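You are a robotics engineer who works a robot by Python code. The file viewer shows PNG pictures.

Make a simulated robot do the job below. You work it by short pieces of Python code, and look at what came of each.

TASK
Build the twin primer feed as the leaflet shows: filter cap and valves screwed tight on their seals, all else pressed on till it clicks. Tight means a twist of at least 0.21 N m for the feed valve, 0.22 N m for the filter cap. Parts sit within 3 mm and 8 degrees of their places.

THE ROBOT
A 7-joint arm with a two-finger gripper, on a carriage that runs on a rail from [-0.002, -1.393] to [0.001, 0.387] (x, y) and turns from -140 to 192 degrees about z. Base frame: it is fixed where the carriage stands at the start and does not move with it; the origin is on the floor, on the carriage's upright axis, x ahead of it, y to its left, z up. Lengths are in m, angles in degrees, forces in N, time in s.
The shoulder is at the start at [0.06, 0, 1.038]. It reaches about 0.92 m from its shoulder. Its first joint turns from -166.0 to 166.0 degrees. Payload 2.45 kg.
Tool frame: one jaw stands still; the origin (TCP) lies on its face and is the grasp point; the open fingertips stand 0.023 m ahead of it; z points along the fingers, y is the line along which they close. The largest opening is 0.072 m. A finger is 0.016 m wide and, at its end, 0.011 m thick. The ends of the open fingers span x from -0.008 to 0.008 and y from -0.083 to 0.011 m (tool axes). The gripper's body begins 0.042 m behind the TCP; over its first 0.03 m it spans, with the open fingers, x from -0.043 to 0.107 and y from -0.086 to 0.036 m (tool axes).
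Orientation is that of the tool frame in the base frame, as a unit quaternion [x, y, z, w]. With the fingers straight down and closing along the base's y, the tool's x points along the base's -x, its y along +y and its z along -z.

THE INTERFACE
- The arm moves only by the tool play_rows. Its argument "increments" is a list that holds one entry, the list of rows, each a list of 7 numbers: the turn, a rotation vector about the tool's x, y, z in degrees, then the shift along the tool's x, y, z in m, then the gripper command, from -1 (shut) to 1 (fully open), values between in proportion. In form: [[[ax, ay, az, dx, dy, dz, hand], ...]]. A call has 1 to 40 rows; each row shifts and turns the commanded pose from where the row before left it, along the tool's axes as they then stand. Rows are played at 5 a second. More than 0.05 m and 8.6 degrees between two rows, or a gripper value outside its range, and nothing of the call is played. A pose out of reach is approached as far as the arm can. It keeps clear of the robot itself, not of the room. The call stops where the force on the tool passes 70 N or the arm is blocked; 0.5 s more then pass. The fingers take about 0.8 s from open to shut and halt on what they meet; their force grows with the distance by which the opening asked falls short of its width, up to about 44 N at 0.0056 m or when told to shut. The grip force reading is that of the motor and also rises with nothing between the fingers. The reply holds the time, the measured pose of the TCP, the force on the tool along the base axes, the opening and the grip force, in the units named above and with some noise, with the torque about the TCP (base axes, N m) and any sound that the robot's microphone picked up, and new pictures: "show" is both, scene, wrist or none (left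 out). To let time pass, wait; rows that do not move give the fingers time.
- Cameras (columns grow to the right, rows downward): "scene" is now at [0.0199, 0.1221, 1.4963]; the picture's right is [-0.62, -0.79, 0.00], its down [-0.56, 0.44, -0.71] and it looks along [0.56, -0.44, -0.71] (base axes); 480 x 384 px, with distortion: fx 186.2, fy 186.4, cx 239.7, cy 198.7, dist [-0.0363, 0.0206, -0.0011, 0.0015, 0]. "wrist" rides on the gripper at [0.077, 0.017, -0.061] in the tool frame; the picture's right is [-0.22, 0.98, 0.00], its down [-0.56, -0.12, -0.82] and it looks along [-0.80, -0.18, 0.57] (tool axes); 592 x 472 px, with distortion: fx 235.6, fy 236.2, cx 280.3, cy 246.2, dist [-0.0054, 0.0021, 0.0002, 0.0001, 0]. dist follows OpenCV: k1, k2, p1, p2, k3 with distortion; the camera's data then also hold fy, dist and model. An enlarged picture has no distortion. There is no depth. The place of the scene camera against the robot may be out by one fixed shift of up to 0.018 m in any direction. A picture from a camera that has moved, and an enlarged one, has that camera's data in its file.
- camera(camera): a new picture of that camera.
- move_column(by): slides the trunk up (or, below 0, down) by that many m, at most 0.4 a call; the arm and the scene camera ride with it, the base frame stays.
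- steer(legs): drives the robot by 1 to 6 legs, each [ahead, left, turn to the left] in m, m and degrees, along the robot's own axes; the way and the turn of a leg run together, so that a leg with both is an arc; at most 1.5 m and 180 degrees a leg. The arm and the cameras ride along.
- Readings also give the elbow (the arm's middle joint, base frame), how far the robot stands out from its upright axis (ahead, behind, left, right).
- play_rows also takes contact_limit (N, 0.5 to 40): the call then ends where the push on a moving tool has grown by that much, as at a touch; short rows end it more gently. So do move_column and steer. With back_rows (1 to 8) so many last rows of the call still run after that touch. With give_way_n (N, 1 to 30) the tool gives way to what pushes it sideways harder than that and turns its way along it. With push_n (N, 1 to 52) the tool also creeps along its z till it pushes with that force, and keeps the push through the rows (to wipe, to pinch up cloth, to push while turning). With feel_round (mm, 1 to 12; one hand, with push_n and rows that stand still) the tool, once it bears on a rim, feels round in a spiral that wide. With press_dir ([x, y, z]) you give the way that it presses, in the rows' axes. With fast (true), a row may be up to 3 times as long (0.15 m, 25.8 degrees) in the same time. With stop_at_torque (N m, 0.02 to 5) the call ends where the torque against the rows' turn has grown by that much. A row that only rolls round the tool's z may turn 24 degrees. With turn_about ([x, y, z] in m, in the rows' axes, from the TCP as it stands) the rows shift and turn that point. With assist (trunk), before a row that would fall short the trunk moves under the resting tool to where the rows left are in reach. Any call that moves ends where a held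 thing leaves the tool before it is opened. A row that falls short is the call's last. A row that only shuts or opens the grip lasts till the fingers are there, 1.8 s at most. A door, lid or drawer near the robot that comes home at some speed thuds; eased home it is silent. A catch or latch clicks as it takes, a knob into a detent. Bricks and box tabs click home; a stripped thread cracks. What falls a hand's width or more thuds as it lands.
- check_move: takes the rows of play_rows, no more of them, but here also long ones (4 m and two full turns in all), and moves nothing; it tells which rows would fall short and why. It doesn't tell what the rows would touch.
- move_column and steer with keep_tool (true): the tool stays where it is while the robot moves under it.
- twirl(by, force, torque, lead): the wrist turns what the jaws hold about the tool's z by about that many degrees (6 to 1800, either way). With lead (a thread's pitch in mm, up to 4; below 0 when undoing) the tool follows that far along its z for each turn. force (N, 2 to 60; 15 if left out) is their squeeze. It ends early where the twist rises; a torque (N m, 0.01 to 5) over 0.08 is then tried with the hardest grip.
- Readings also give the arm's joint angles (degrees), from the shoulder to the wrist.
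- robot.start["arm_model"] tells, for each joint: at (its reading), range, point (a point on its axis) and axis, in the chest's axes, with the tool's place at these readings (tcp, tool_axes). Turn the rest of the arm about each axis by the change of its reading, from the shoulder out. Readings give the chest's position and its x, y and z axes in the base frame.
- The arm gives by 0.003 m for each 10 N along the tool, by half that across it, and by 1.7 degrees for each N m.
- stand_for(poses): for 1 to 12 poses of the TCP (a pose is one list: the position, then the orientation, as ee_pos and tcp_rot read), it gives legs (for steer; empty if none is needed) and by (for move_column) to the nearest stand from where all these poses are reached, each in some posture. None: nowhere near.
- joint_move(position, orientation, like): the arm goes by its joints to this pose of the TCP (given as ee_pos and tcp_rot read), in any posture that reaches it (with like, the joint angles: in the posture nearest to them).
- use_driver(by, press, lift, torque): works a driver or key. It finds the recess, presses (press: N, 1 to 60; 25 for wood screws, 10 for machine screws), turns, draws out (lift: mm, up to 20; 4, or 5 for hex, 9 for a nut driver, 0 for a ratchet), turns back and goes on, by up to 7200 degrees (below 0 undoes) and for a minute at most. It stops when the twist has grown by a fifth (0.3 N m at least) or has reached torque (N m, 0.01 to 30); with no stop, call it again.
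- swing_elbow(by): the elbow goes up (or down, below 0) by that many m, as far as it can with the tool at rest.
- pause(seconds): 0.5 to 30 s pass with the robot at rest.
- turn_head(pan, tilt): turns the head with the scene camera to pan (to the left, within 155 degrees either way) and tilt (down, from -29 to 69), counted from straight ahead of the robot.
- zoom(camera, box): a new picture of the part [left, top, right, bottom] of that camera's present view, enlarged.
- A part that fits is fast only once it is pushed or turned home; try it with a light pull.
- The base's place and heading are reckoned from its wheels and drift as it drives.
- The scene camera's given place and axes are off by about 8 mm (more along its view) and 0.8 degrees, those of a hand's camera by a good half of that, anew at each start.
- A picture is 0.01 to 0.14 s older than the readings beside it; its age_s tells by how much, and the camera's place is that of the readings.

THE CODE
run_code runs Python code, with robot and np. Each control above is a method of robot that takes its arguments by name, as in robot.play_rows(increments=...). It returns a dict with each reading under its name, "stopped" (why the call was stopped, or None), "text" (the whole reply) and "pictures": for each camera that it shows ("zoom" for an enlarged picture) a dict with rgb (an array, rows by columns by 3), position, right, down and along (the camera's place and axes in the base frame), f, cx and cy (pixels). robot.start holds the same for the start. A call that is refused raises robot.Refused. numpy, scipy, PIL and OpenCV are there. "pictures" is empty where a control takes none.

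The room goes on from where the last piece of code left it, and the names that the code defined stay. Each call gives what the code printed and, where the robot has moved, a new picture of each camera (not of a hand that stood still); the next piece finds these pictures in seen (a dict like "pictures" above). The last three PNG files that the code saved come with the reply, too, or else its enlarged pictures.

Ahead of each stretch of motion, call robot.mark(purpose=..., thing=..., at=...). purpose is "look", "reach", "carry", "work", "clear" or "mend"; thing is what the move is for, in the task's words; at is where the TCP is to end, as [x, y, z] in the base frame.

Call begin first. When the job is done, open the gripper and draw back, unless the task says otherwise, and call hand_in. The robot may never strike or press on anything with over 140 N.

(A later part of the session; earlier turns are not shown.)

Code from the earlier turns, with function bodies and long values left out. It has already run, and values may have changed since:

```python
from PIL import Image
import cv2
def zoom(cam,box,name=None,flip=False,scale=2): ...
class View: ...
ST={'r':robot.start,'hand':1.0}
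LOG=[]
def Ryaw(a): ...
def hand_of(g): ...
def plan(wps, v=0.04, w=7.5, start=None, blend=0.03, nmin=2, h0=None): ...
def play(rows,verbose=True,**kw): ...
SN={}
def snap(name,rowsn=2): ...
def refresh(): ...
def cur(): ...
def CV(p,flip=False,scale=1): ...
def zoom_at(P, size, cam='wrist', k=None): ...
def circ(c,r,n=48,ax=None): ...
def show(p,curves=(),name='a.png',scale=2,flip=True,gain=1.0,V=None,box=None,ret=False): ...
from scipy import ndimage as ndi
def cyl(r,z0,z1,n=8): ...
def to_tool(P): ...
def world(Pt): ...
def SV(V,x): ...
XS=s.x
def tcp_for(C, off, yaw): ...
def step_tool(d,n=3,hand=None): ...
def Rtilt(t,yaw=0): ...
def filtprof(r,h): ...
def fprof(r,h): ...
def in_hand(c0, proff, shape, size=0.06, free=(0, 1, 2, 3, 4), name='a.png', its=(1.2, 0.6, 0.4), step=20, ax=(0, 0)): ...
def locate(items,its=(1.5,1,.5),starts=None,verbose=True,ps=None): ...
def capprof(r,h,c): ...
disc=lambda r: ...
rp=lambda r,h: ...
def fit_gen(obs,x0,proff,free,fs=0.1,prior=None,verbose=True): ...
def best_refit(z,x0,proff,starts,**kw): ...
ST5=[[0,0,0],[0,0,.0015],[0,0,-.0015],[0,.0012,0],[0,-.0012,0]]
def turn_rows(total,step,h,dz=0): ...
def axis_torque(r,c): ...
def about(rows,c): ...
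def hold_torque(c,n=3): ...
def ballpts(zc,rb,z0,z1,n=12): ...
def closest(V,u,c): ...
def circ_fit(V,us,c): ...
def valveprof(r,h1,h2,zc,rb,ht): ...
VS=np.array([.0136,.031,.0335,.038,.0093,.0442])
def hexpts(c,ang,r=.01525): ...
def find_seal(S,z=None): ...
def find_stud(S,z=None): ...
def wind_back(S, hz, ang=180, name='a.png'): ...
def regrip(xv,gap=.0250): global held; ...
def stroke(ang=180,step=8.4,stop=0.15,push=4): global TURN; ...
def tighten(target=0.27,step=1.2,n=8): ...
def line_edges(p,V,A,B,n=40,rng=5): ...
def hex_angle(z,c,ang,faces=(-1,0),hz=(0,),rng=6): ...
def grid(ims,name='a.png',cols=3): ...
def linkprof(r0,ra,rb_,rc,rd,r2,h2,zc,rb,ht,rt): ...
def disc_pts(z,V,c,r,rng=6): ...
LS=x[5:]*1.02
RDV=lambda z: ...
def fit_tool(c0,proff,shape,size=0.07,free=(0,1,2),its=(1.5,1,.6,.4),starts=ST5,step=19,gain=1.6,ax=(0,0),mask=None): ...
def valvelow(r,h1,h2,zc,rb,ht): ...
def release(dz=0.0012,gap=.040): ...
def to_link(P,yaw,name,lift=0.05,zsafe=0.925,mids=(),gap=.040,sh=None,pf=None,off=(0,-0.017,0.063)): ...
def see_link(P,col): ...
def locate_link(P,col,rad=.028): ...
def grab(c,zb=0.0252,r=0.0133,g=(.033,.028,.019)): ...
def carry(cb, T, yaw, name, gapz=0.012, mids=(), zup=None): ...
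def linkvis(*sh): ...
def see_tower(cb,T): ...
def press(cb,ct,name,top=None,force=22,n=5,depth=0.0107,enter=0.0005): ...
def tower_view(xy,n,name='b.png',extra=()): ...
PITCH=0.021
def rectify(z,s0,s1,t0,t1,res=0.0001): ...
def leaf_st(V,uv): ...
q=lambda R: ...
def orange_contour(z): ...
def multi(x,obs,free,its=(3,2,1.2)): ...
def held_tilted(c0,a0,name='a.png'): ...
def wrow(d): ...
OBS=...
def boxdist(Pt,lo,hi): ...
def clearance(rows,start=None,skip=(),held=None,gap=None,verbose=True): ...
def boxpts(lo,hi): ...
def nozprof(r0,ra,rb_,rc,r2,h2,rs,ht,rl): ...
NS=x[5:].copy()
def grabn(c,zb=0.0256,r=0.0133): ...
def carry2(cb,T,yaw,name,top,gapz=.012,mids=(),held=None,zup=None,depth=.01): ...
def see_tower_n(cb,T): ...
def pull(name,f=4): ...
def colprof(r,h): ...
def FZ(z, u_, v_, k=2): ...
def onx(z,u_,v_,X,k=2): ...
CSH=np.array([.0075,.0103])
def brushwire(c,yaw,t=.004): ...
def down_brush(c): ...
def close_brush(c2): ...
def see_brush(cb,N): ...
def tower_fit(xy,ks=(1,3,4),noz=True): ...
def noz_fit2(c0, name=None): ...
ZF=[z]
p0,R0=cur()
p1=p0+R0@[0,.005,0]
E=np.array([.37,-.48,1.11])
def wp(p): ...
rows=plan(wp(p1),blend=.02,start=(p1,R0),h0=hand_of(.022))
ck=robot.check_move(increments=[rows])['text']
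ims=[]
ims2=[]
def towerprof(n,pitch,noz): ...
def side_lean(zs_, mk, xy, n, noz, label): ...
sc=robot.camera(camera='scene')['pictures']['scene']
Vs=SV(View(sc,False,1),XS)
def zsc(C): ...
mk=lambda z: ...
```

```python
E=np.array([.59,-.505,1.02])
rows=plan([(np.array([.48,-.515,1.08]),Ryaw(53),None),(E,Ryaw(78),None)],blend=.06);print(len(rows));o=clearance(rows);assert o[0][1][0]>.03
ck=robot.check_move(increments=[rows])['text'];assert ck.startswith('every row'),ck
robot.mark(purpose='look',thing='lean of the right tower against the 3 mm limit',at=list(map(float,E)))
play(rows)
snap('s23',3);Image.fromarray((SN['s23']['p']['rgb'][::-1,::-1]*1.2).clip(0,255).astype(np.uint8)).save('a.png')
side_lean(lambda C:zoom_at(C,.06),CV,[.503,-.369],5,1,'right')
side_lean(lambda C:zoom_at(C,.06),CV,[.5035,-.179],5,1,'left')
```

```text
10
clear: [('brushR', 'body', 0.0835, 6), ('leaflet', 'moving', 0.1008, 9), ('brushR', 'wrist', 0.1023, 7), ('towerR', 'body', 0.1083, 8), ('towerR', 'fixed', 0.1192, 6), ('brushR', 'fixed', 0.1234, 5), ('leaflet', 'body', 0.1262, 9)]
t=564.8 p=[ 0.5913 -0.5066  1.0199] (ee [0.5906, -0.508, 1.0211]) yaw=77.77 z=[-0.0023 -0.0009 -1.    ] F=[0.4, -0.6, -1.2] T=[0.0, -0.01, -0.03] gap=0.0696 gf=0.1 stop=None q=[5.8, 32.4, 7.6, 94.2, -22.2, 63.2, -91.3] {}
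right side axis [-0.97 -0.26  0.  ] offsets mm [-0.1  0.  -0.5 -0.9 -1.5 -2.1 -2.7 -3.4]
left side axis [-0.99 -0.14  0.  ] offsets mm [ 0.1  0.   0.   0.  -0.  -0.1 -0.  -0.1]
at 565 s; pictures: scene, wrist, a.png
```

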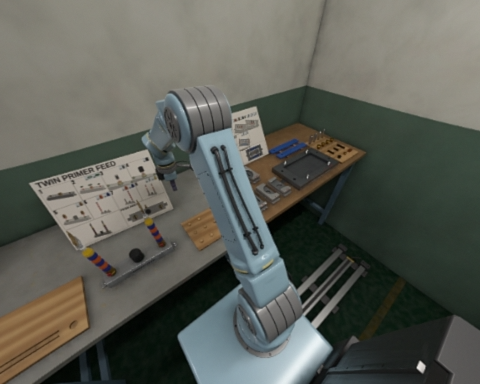

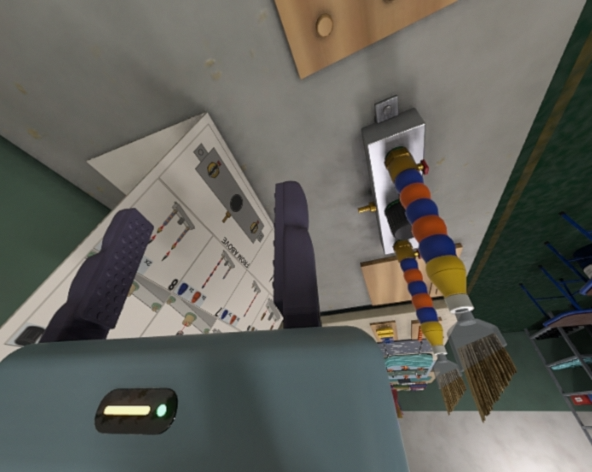

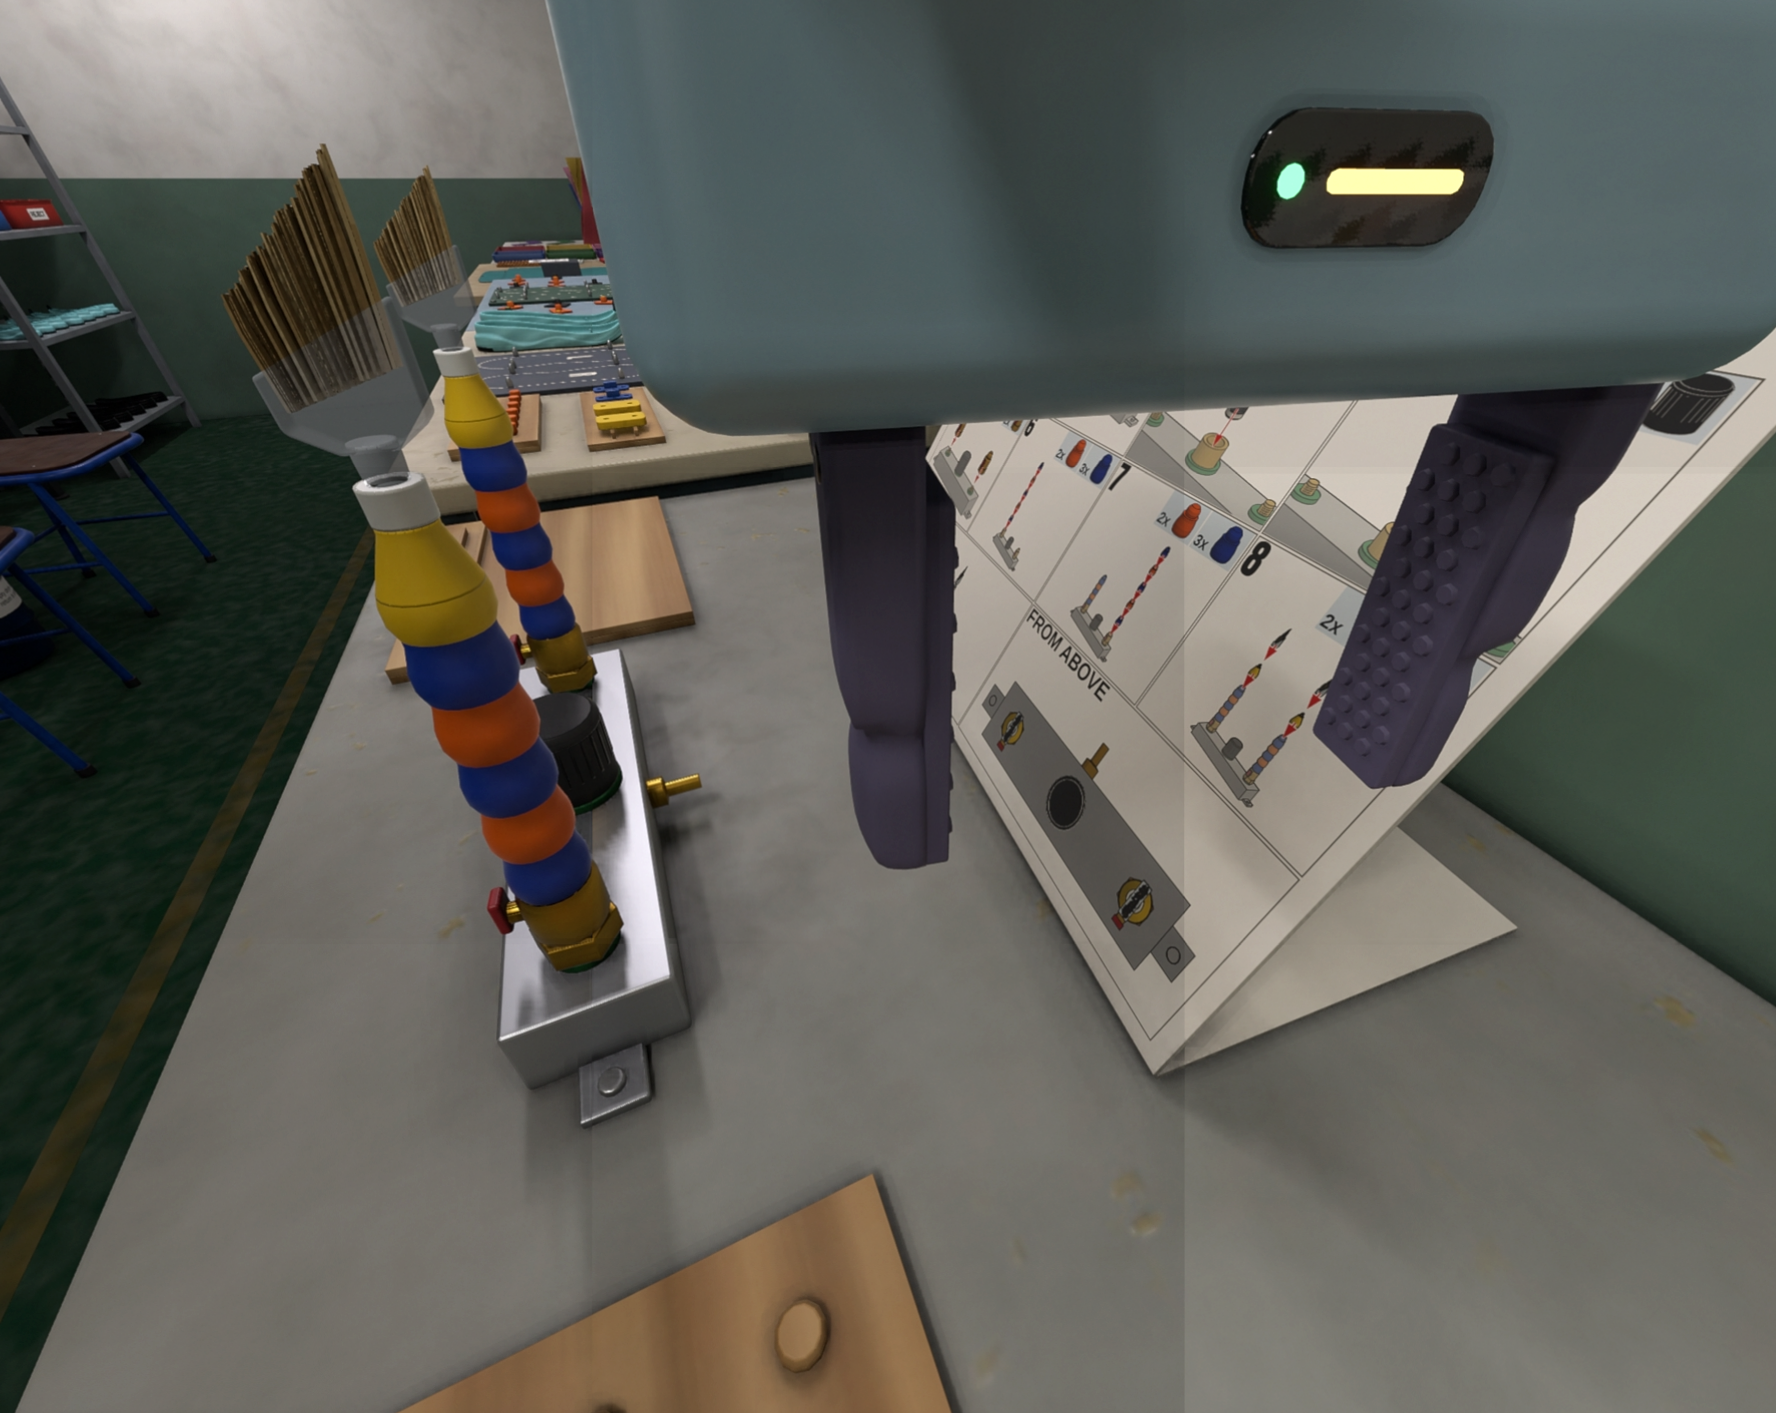

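```python
zR=zoom_at([.502,-.369,.872],.06);zLf=zoom_at([.5035,-.179,.872],.06)
xv=best_refit(zR,np.r_[.502,-.369,.8402,0,0,VS],valvelow,[[0,0,0],[.001,0,0],[-.001,0,0],[0,.0015,0],[0,-.0015,0]],free=(0,1),its=(1.2,.6,.3))
up=lambda z,g=1.6:cv2.resize((z['rgb'][::-1,::-1]*g).clip(0,255).astype(np.uint8),None,fx=1.5,fy=1.5,interpolation=cv2.INTER_CUBIC)
grid([up(zR),up(zLf)],'a.png',2)
cvs=lambda xy,n:[circ(np.r_[xy,.8402+.0135],.0136),circ(np.r_[xy,.8402+.031],.0136)]+[circ(np.r_[xy,.8745+k*PITCH+.006],.0133) for k in range(n)]
ims=[]
for xy,n in (([.5025,-.3688],4),([.5035,-.179],5)):
    V=CV('s21');q_=V.proj(np.r_[xy,.91])[0];ims.append(show('s21',cvs(xy,n),box=[q_[0]-110,q_[1]-190,q_[0]+110,q_[1]+210],scale=3,gain=1.4,ret=True))
grid(ims,'b.png',2)
for i,l in enumerate(LOG):
    if l.get('time_s',0)>463 and 'wrist_force' in l and np.hypot(*l['wrist_force'][:2])>1.2: print(l['time_s'],l['wrist_force'],l.get('mean force'),l['ee_pos'])
```

```text
best [ 0.5029 -0.3705  0.8402  0.      0.      0.0136  0.031   0.0335  0.038   0.0093  0.0442] score 39
464.2 [0.6, -1.4, 1.1] None [0.491, -0.3629, 0.9493]
465.7 [2.6, -0.6, 13.2] [1.29, -2.26, 14.04] [0.4904, -0.3627, 0.9406]
484.0 [0.1, -1.2, -0.5] None [0.638, -0.6579, 0.8618]
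498.0 [-0.5, -1.1, -0.3] None [0.426, -0.2604, 0.8702]
516.7 [0.0, -1.4, 1.1] None [0.5018, -0.3571, 1.0162]
558.9 [-1.3, 0.0, -4.7] [-0.86, 0.6, -3.85] [0.5054, -0.3658, 1.0522]
at 565 s; pictures: a.png, b.png
```

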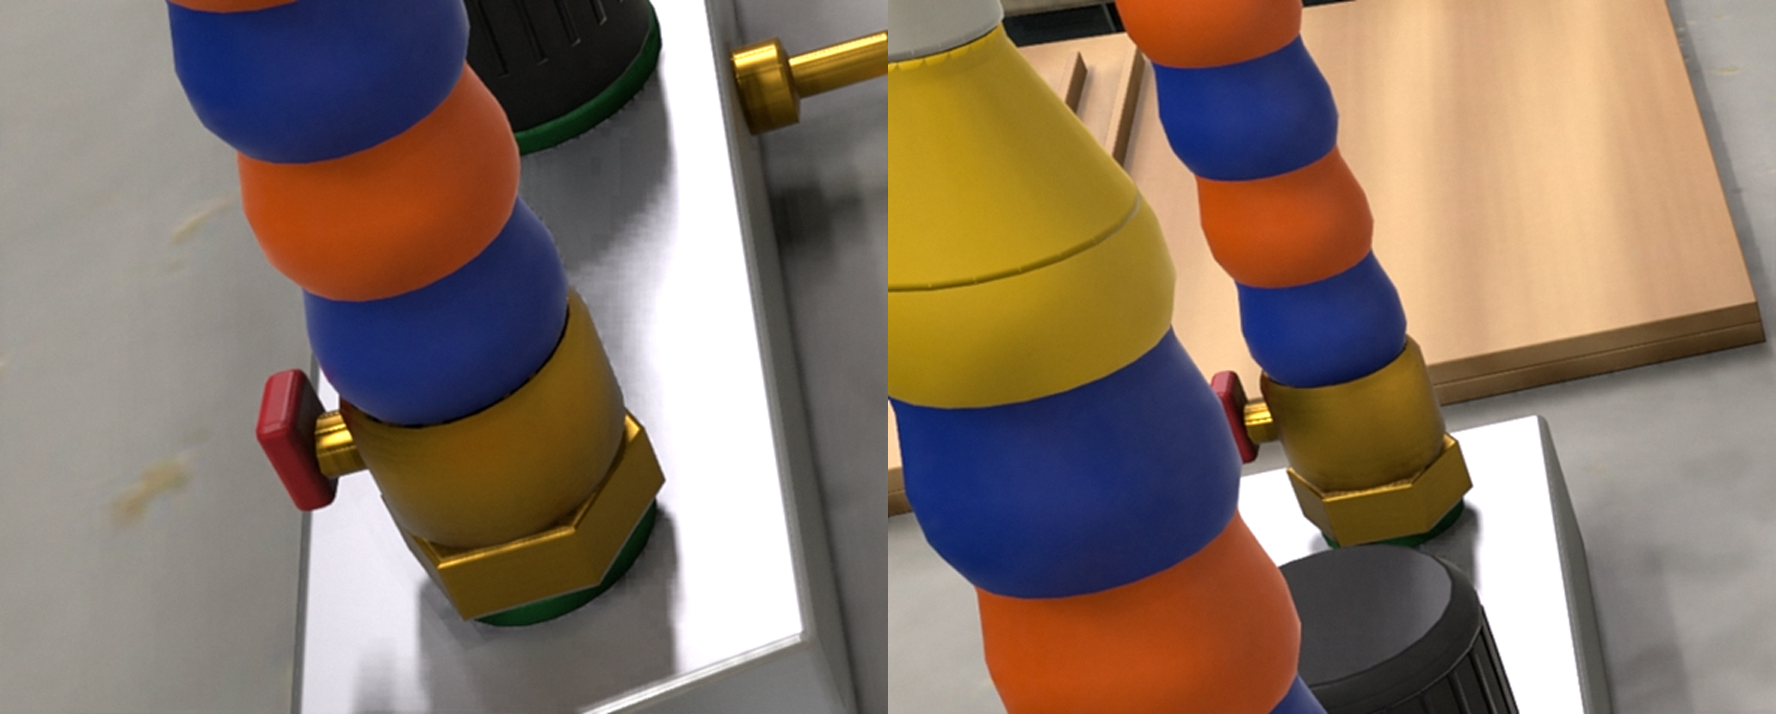

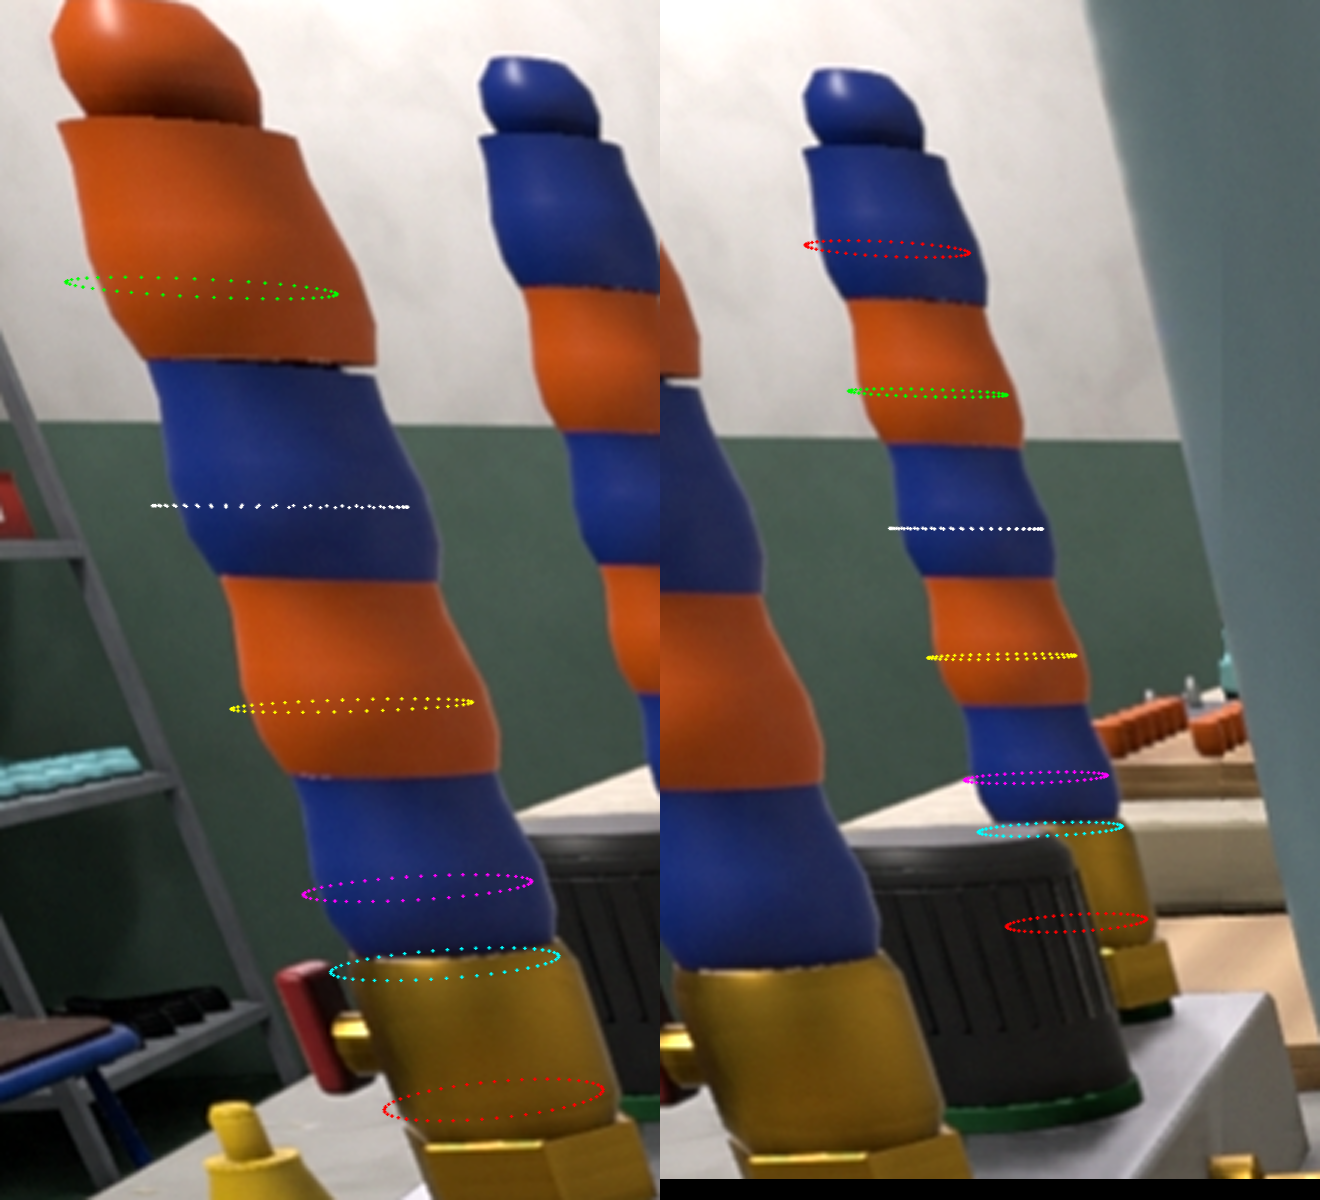

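```python
BRt=np.array([.5062,-.3680,1.0088]);yw=88.5
H=tcp_for(BRt+[.0007,0,0],(0,-.019,.113),yw)
p0,R0=cur()
rows=plan([(np.array([.545,-.455,1.125]),Ryaw(85),hand_of(.05)),(H+[0,0,.008],Ryaw(yw),hand_of(.044)),(H,None,None)],blend=.04);print(len(rows))
OBS['brushR']=[.5075,-.368,.014,1.087];o=clearance(rows);assert o[0][1][0]>.003
ck=robot.check_move(increments=[rows])['text'];assert ck.startswith('every row'),ck
robot.mark(purpose='mend',thing='straighten the right tower by its brush tip',at=list(map(float,H-[0,0,.067])))
play(rows)
cn,xn,i2=fit_tool(to_tool(BRt-[.0007,0,.0293]),lambda *s_:nozprof(*s_)[:35],NS,size=.07,its=(1.5,1,.6,.3),step=12,starts=ST5+[[.0015,0,0],[-.0015,0,0]]);print(cn,world(cn))
z=zoom_at(BRt+[0,0,.035],.11)
grid([i2,show(z,brushwire(world(cn)+[.0008,.0003,.0293],-1.5,.0044),ret=True,scale=1.5,gain=1.3)],cols=2)
```

```text
9
clear: [('brushR', 'fixed', 0.0146, 8), ('brushR', 'moving', 0.0181, 8), ('brushR', 'body', 0.0667, 2), ('brushR', 'wrist', 0.086, 8), ('towerR', 'fixed', 0.0862, 8), ('towerR', 'moving', 0.0896, 8), ('leaflet', 'moving', 0.1062, 0)]
t=567.2 p=[ 0.4869 -0.3683  1.1211] (ee [0.487, -0.3671, 1.1212]) yaw=88.74 z=[ 0.0018  0.0044 -1.    ] F=[0.0, -0.1, -0.4] T=[0.02, 0.04, 0.01] gap=0.0444 gf=0.1 stop=None q=[-5.2, 15.7, 15.1, 102.9, -24.6, 72.6, -87.2] {}
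best [-0.0008 -0.0176 -0.1402  0.      0.      0.012   0.0131  0.0133  0.0124  0.0068  0.0291  0.0035  0.0371  0.0071] score 87
[ 0.0008 -0.0176  0.1402] [ 0.5047 -0.3689  0.9809]
at 567 s; pictures: scene, wrist, a.png
```

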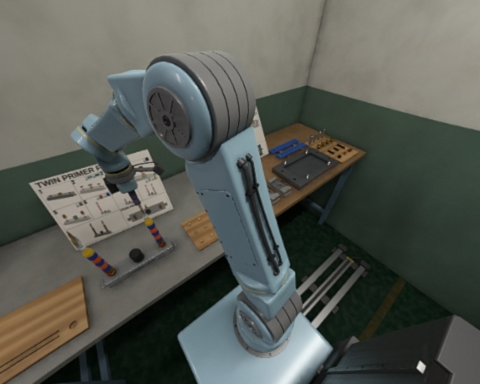

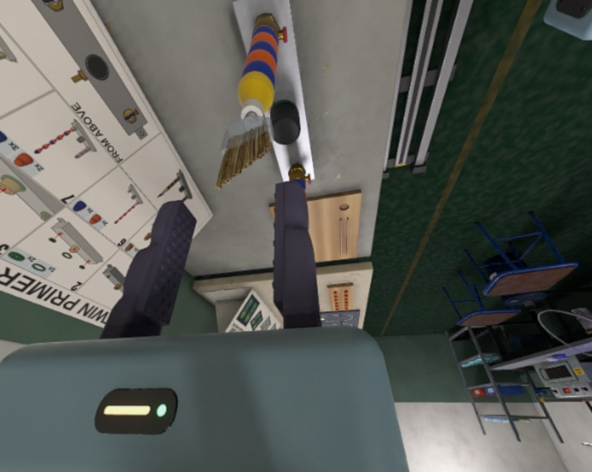

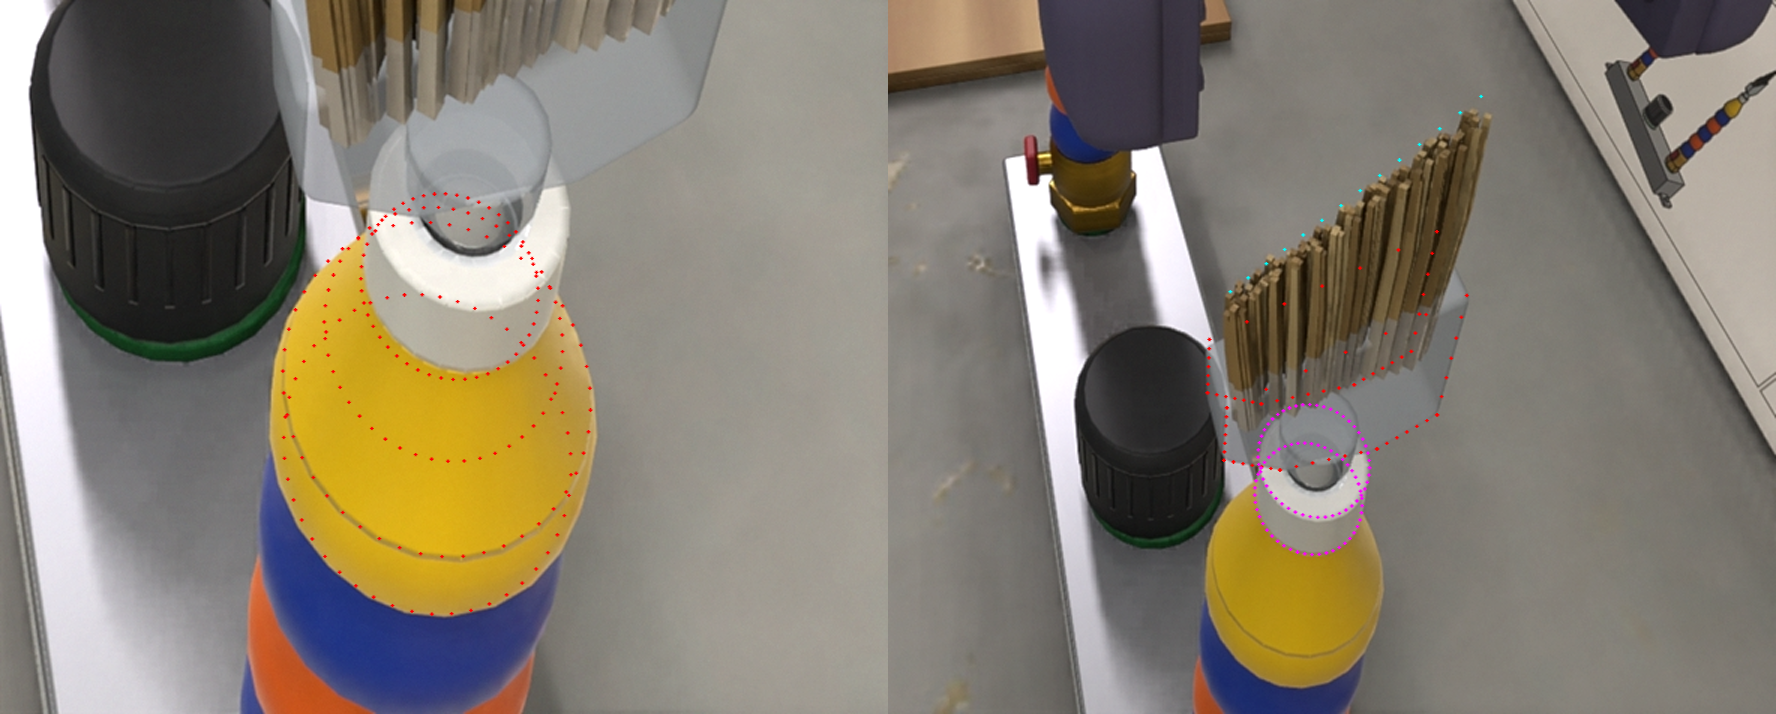

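```python
r=play(step_tool([.0005,-.0008,.0655],7))
def lean_both(collar=0):
    side_lean(lambda C:zoom_at(C,.05),CV,[.503,-.369],5,1,'right, wrist')
    global Vs
    Vs=SV(View(robot.camera(camera='scene')['pictures']['scene'],False,1),XS)
    side_lean(zsc,mk,[.5025,-.3692],5,1,'right, scene')
def fit_all():
    out=[]
    cc,x,i1=fit_tool(to_tool(BRt) if 'cc' not in ST else ST['cc'],colprof,CSH,size=.05,step=13,gain=1.5,starts=ST5+[[.0015,0,0],[-.0015,0,0]],its=(1,.5,.3));ST['cc']=cc
    z=zoom_at(world(cc)+[0,0,.02],.11)
    grid([i1,show(z,brushwire(world(cc+[.001,.0005,-.0018]),-1.5,.0044),ret=True,scale=1.5,gain=1.3)],cols=2);print('collar',cc,world(cc))
    return cc
cc=fit_all();lean_both()
zt=zoom_at([.503,-.369,.93],.075);Image.fromarray(up(zt,1.3)).save('b.png')
```

```text
t=569.1 p=[ 0.4887 -0.3698  1.0563] (ee [0.4876, -0.3687, 1.056]) yaw=88.71 z=[ 0.0021  0.0035 -1.    ] F=[-0.6, -0.6, -0.1] T=[-0.01, 0.04, 0.03] gap=0.0444 gf=0.1 stop=None q=[-5.5, 19.9, 14.7, 109.4, -22.2, 60.0, -81.8] {}
best [ 0.0024 -0.0185 -0.0482  0.      0.      0.0075  0.0103] score 84
collar [-0.0024 -0.0185  0.0482] [ 0.5073 -0.3676  1.0082]
right, wrist side axis [-0.91  0.41  0.  ] offsets mm [-0.5  0.  -0.  -0.2 -0.7 -1.1 -1.7 10.3]
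right, scene side axis [-0.03  1.    0.  ] offsets mm [-0.1  0.   0.2  0.5  0.7  0.9  1.2  1.3]
at 569 s; pictures: scene, wrist, a.png, b.png
```

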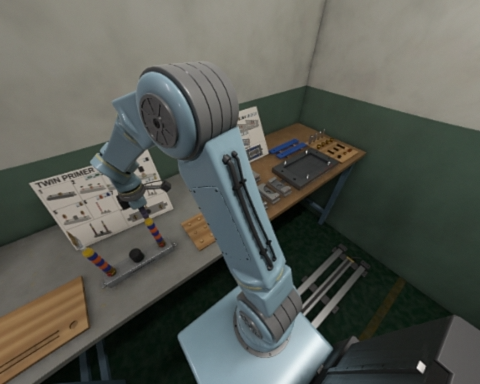

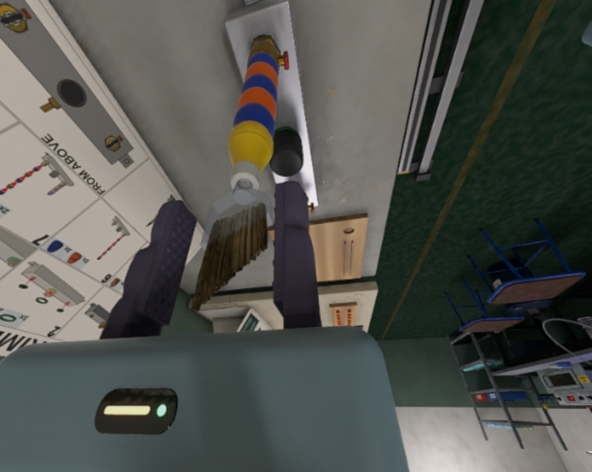

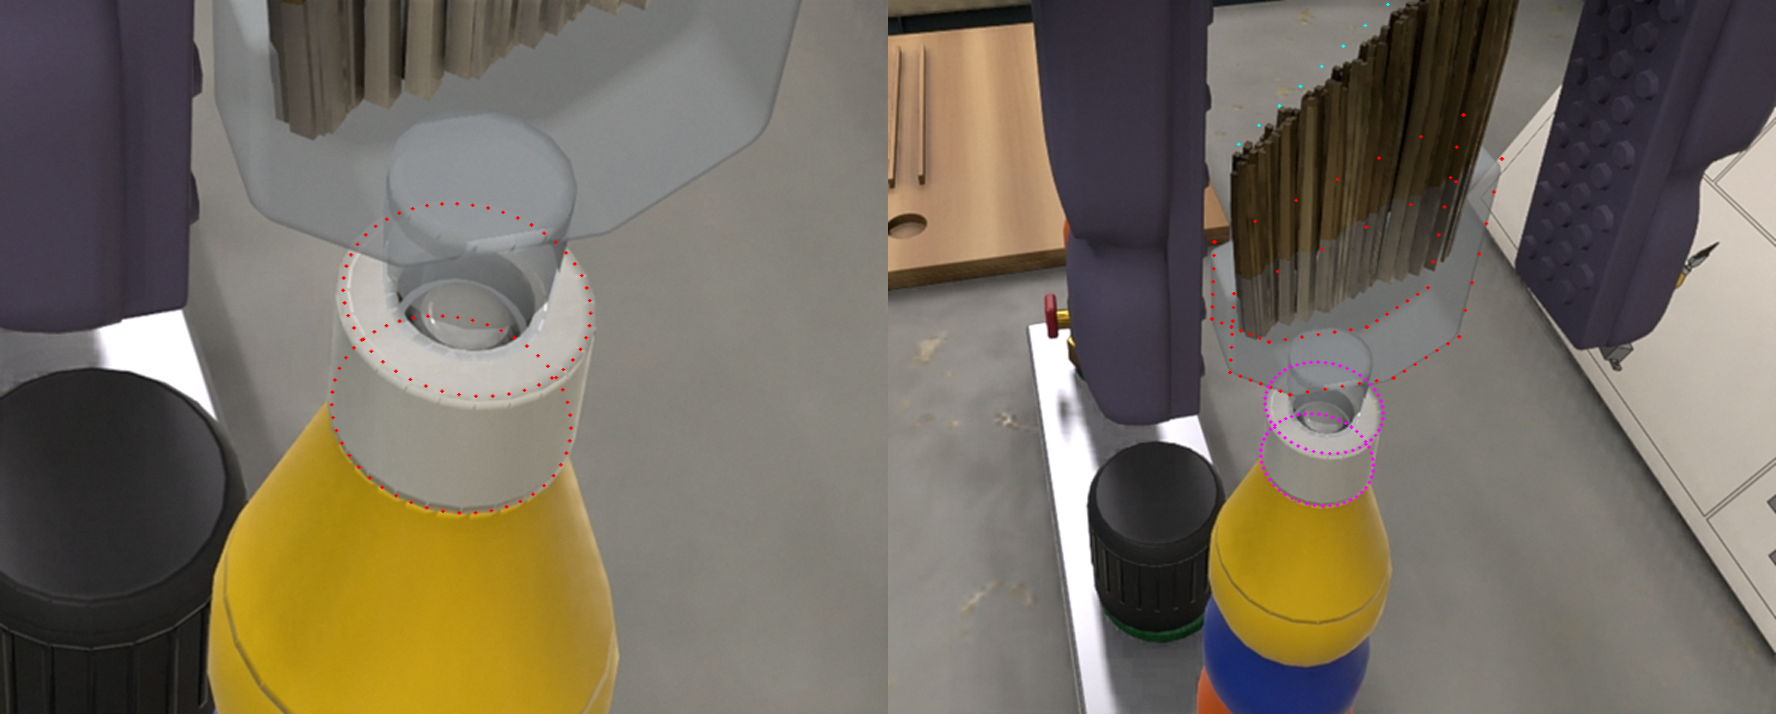

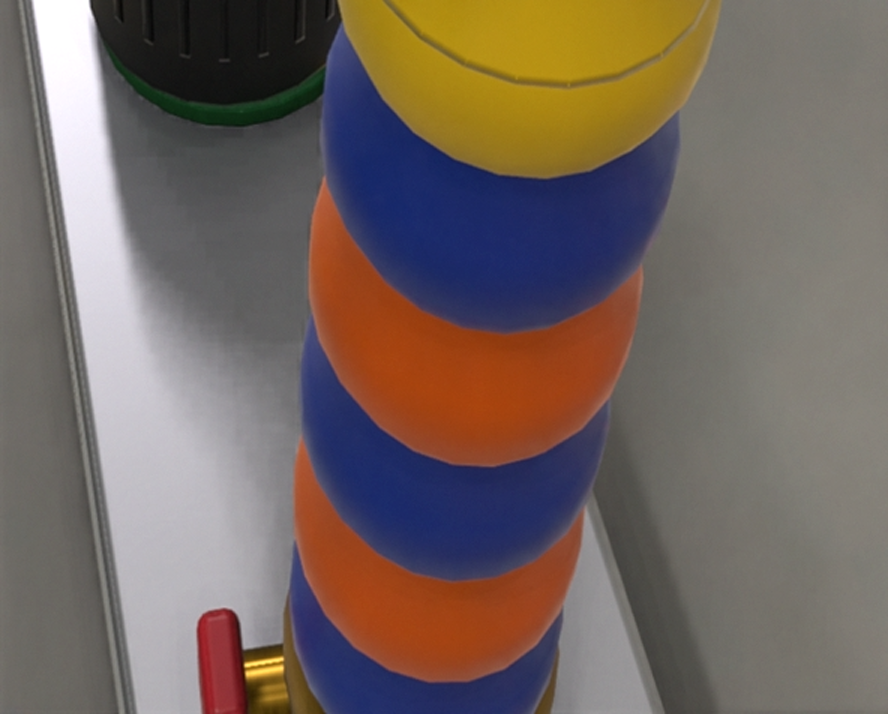

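```python
r=play([[0,0,0,-.0006,-.0022,0,hand_of(.036)],[0,0,0,-.0006,-.0021,0,hand_of(.0305)],[0,0,0,0,0,0,hand_of(.0235)],[0,0,0,0,0,0,hand_of(.0235)],[0,0,0,0,0,0,hand_of(.0235)]])
ST['cc']=cc+[.0012,.0043,0]
cc=fit_all();lean_both()
```

```text
t=570.6 p=[ 0.492  -0.3691  1.056 ] (ee [0.4921, -0.3693, 1.0577]) yaw=88.72 z=[ 0.0003  0.0059 -1.    ] F=[-0.3, 0.0, -0.5] T=[0.02, 0.01, -0.01] gap=0.0286 gf=38.4 stop=None q=[-5.4, 20.4, 14.6, 108.3, -22.5, 60.7, -82.1] {'mean force': [-0.28, -0.19, -0.16]}
best [ 0.003  -0.0147 -0.0508  0.      0.      0.0075  0.0103] score 72
collar [-0.003  -0.0147  0.0508] [ 0.5068 -0.3661  1.0052]
right, wrist side axis [-0.93  0.38  0.  ] offsets mm [ 4.9  0.  -0.2 -0.6 -0.9 -1.3 -2.   1.9]
right, scene side axis [-0.03  1.    0.  ] offsets mm [-0.1  0.   0.2  0.5  0.8  1.   1.1  0.5]
at 571 s; pictures: scene, wrist, a.png
```

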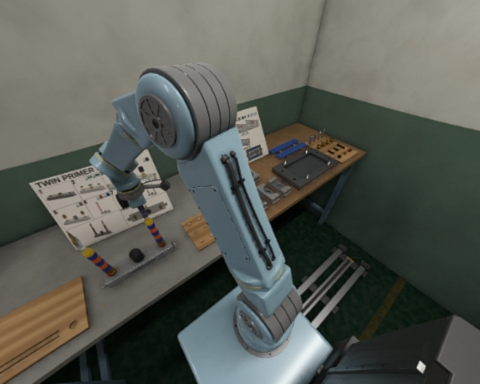

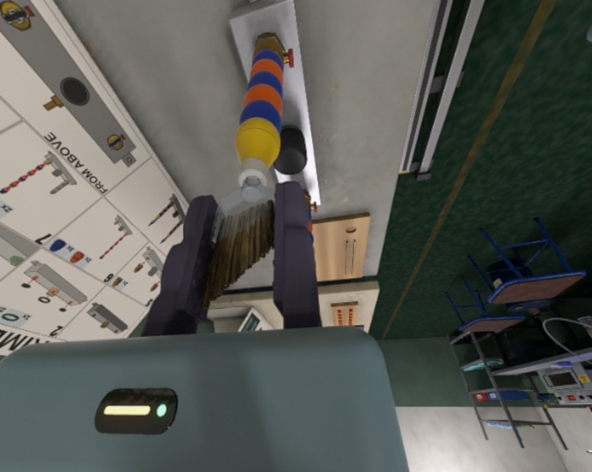

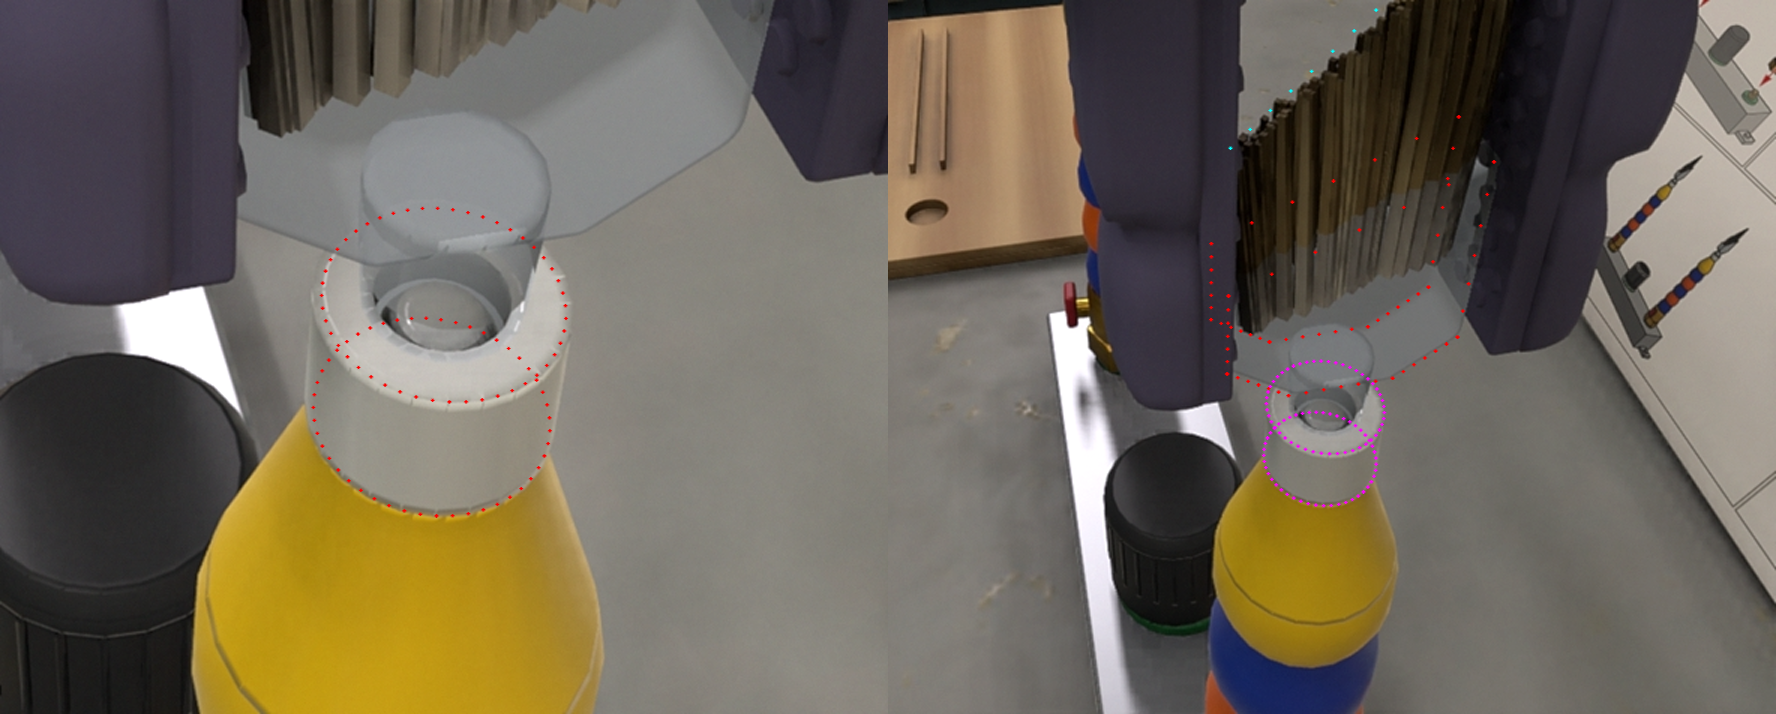

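```python
PIV=np.array([.5025,-.3693,.878])
def tip(rv_world,n=4,**kw):
    p,R=cur(); rv=R.T@np.array(rv_world,float)/n
    rows=[[*map(float,rv),0,0,0,ST['hand']] for _ in range(n)]+[[0,0,0,0,0,0,ST['hand']]]*3
    return play(rows,turn_about=[float(a) for a in to_tool(PIV)],**kw)
print(to_tool(PIV), ST['r'].get('force'), ST['r'].keys())
robot.mark(purpose='mend',thing='right tower (set upright on its lowest joint)',at=[.4875,-.3706,1.056])
r=tip([.3,-.9,0],n=4,contact_limit=4)
print(r['text'])
lean_both()
```

```text
[ 0.001  -0.0104  0.178 ] None dict_keys(['stopped', 'text', 'time_s', 'ee_pos', 'tcp_rot', 'wrist_force', 'mean force', 'torque', 'finger_gap', 'grasp_force', 'joint angles', 'elbow', "joints allow a turn about the tool's z of", 'trunk travel left (down, up)', 'robot x, y, heading', 'stands out', 'chest position', 'chest axes', 'head pan, tilt', 'pictures'])
t=572.2 p=[ 0.4895 -0.3703  1.0559] (ee [0.4905, -0.3682, 1.0574]) yaw=88.58 z=[ 0.0131  0.0036 -0.9999] F=[0.1, -0.3, -0.1] T=[-0.02, 0.01, 0.02] gap=0.0286 gf=37.8 stop=None q=[-5.5, 19.9, 14.6, 109.1, -22.3, 59.4, -81.4] {'mean force': [0.26, -0.15, -0.19]}
time_s: 572.2
ee_pos: [0.4905, -0.3682, 1.0574]
tcp_rot: [-0.7, 0.714, -0.002, 0.007]
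wrist_force: [0.1, -0.3, -0.1]
mean force: [0.26, -0.15, -0.19]
torque: [-0.02, 0.01, 0.02]
finger_gap: 0.0286
grasp_force: 37.8
joint angles: [-5.5, 19.9, 14.6, 109.1, -22.3, 59.4, -81.4]
elbow: [0.2357, -0.4741, 1.4109]
joints allow a turn about the tool's z of: [360.0, -120.0]
trunk travel left (down, up): [-0.524, 0.066]
robot x, y, heading: [0.0022, -0.4992, 0.0]
stands out: [0.569, 0.228, 1.099, 1.102]
chest position: [-0.0004, -0.5019, 1.0403]
chest axes: [[1.0, 0.0, 0.0], [0.0, 1.0, 0.0], [0.0, 0.0, 1.0]]
head pan, tilt: [-38.0, 45.0]
right, wrist side axis [-0.91  0.41  0.  ] offsets mm [-0.4  0.  -0.4  0.1 -0.5 -0.8 -1.3  8.6]
right, scene side axis [-0.03  1.    0.  ] offsets mm [-0.1  0.   0.2  0.4  0.6  0.8  1.   1.6]
at 572 s; pictures: scene, wrist, 1294_zoom.png, 1295_zoom.png, 1296_zoom.png
```

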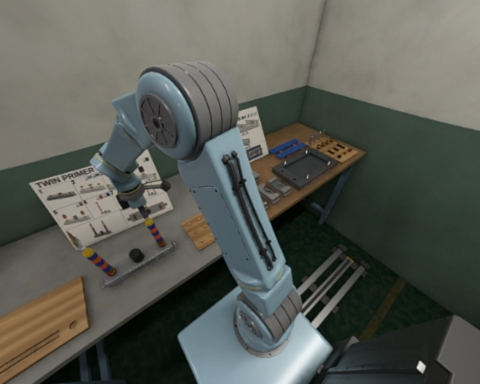

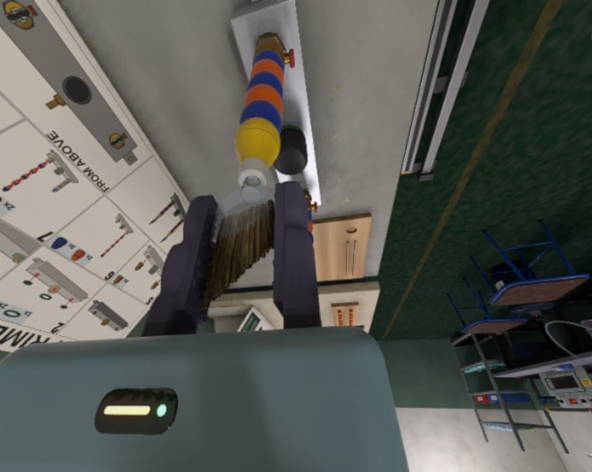

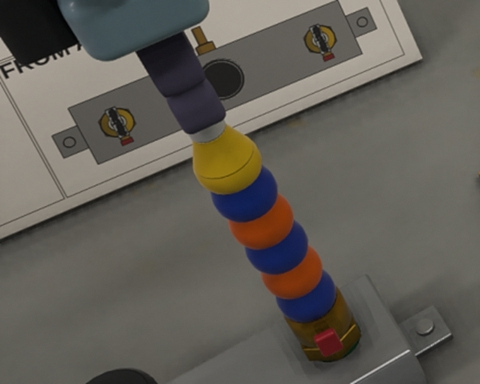

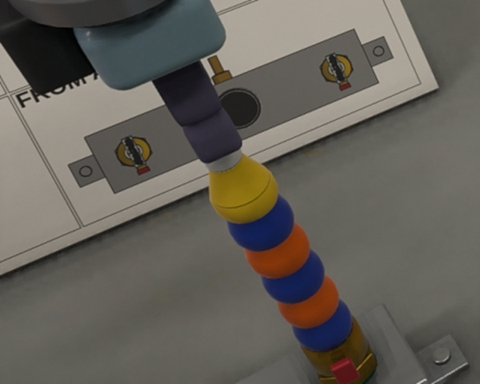

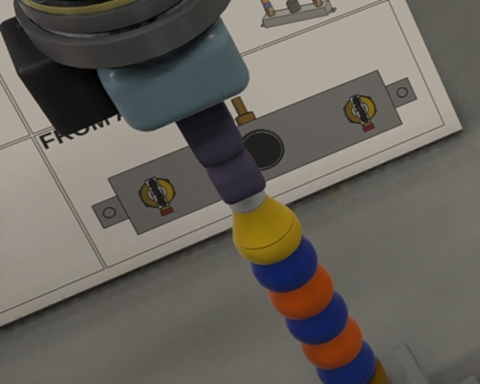

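```python
r=tip([.3,-.7,0],n=4,contact_limit=4)
lean_both()
fit_all()
```

```text
t=573.8 p=[ 0.4863 -0.3707  1.0569] (ee [0.4869, -0.3699, 1.0561]) yaw=88.77 z=[ 0.0338  0.0137 -0.9993] F=[-1.1, -0.6, -0.1] T=[0.01, 0.02, -0.03] gap=0.0286 gf=36.6 stop=None q=[-5.2, 19.0, 14.7, 110.7, -21.4, 57.3, -81.0] {'mean force': [0.0, 0.12, 0.35]}
right, wrist side axis [-0.9   0.44  0.  ] offsets mm [-0.7  0.   0.3  0.6  0.7  0.8  0.8 10.7]
right, scene side axis [-0.03  1.    0.  ] offsets mm [-0.1  0.   0.1  0.2  0.3  0.3  0.3  0.4]
best [ 0.0031 -0.0148 -0.0509  0.      0.      0.0075  0.0103] score 72
collar [-0.0031 -0.0148  0.0509] [ 0.5028 -0.3672  1.0066]
at 574 s; pictures: scene, wrist, a.png
```

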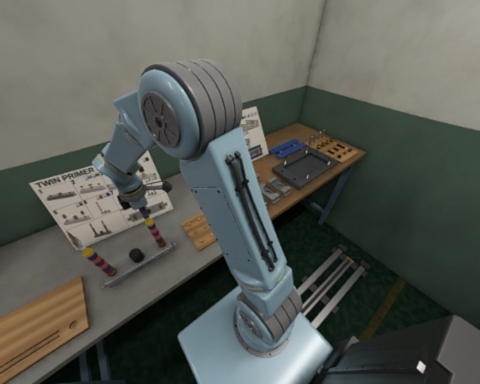

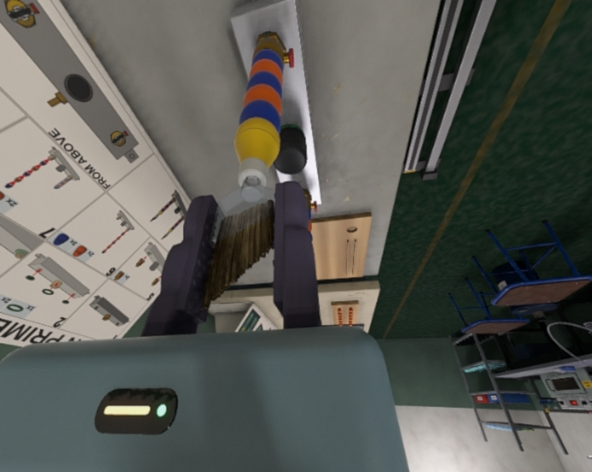

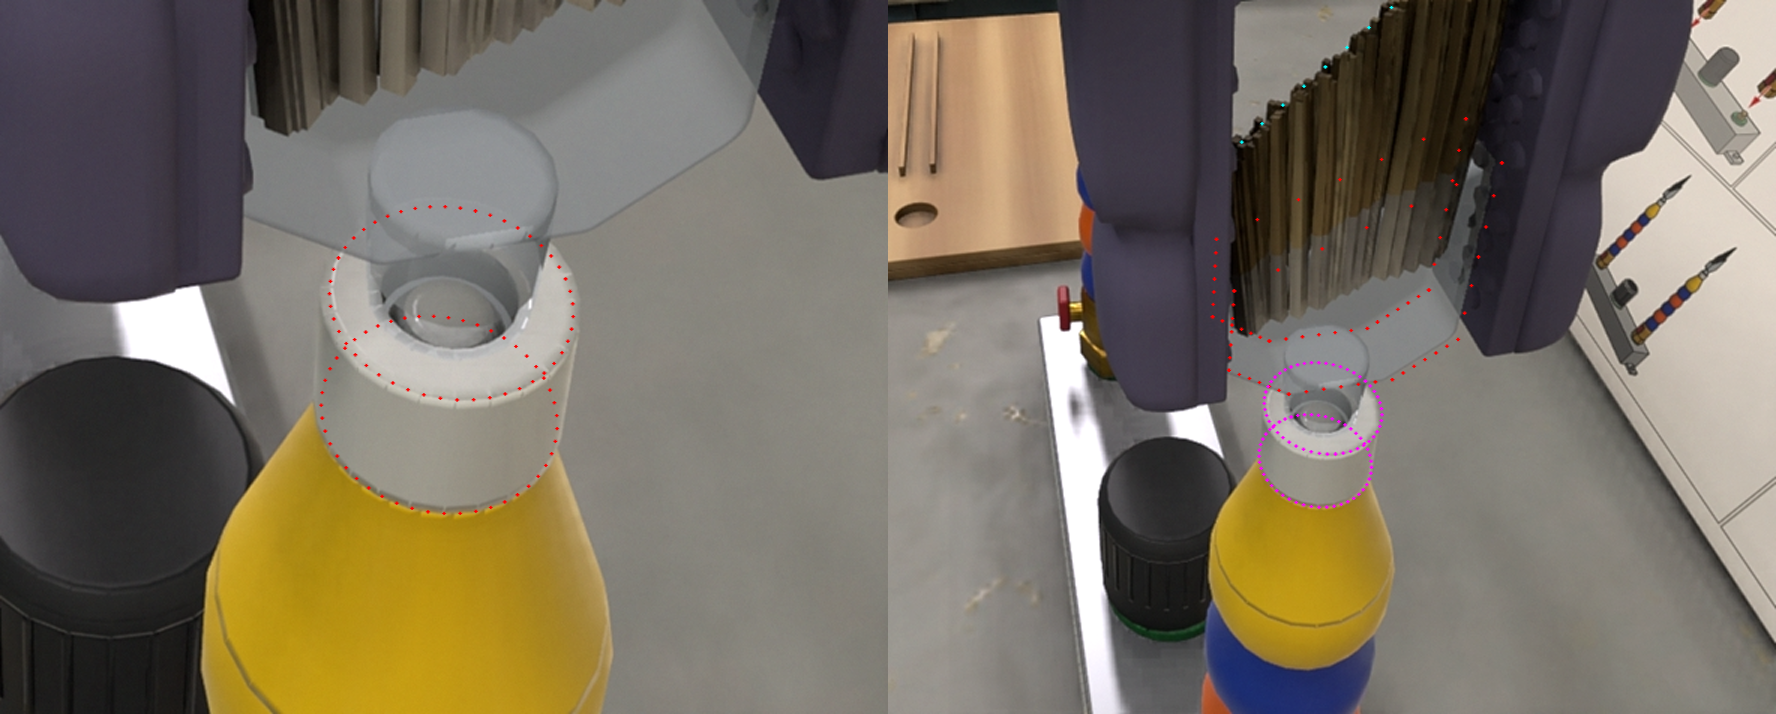

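```python
for i in range(3):
    refresh(); print(cur()[0].round(4), cur()[1][:,2].round(4))
    lean_both()
```

```text
[ 0.4863 -0.3707  1.0569] [ 0.0338  0.0137 -0.9993]
right, wrist side axis [-0.9   0.44  0.  ] offsets mm [-0.7  0.   0.3  0.6  0.7  0.8  0.8 10.7]
right, scene side axis [-0.03  1.    0.  ] offsets mm [-0.   0.   0.1  0.2  0.3  0.3  0.4  0.6]
[ 0.4863 -0.3707  1.0569] [ 0.0338  0.0137 -0.9993]
right, wrist side axis [-0.9   0.44  0.  ] offsets mm [-0.7  0.   0.3  0.6  0.8  0.8  0.8 10.7]
right, scene side axis [-0.03  1.    0.  ] offsets mm [-0.1  0.   0.1  0.2  0.3  0.3  0.4  0.5]
[ 0.4863 -0.3707  1.0569] [ 0.0338  0.0137 -0.9993]
right, wrist side axis [-0.9   0.44  0.  ] offsets mm [-0.7  0.   0.3  0.6  0.8  0.8  0.9 10.7]
right, scene side axis [-0.03  1.    0.  ] offsets mm [-0.   0.   0.1  0.2  0.2  0.3  0.4  0.4]
at 574 s; pictures: 1371_zoom.png, 1372_zoom.png, 1373_zoom.png
```

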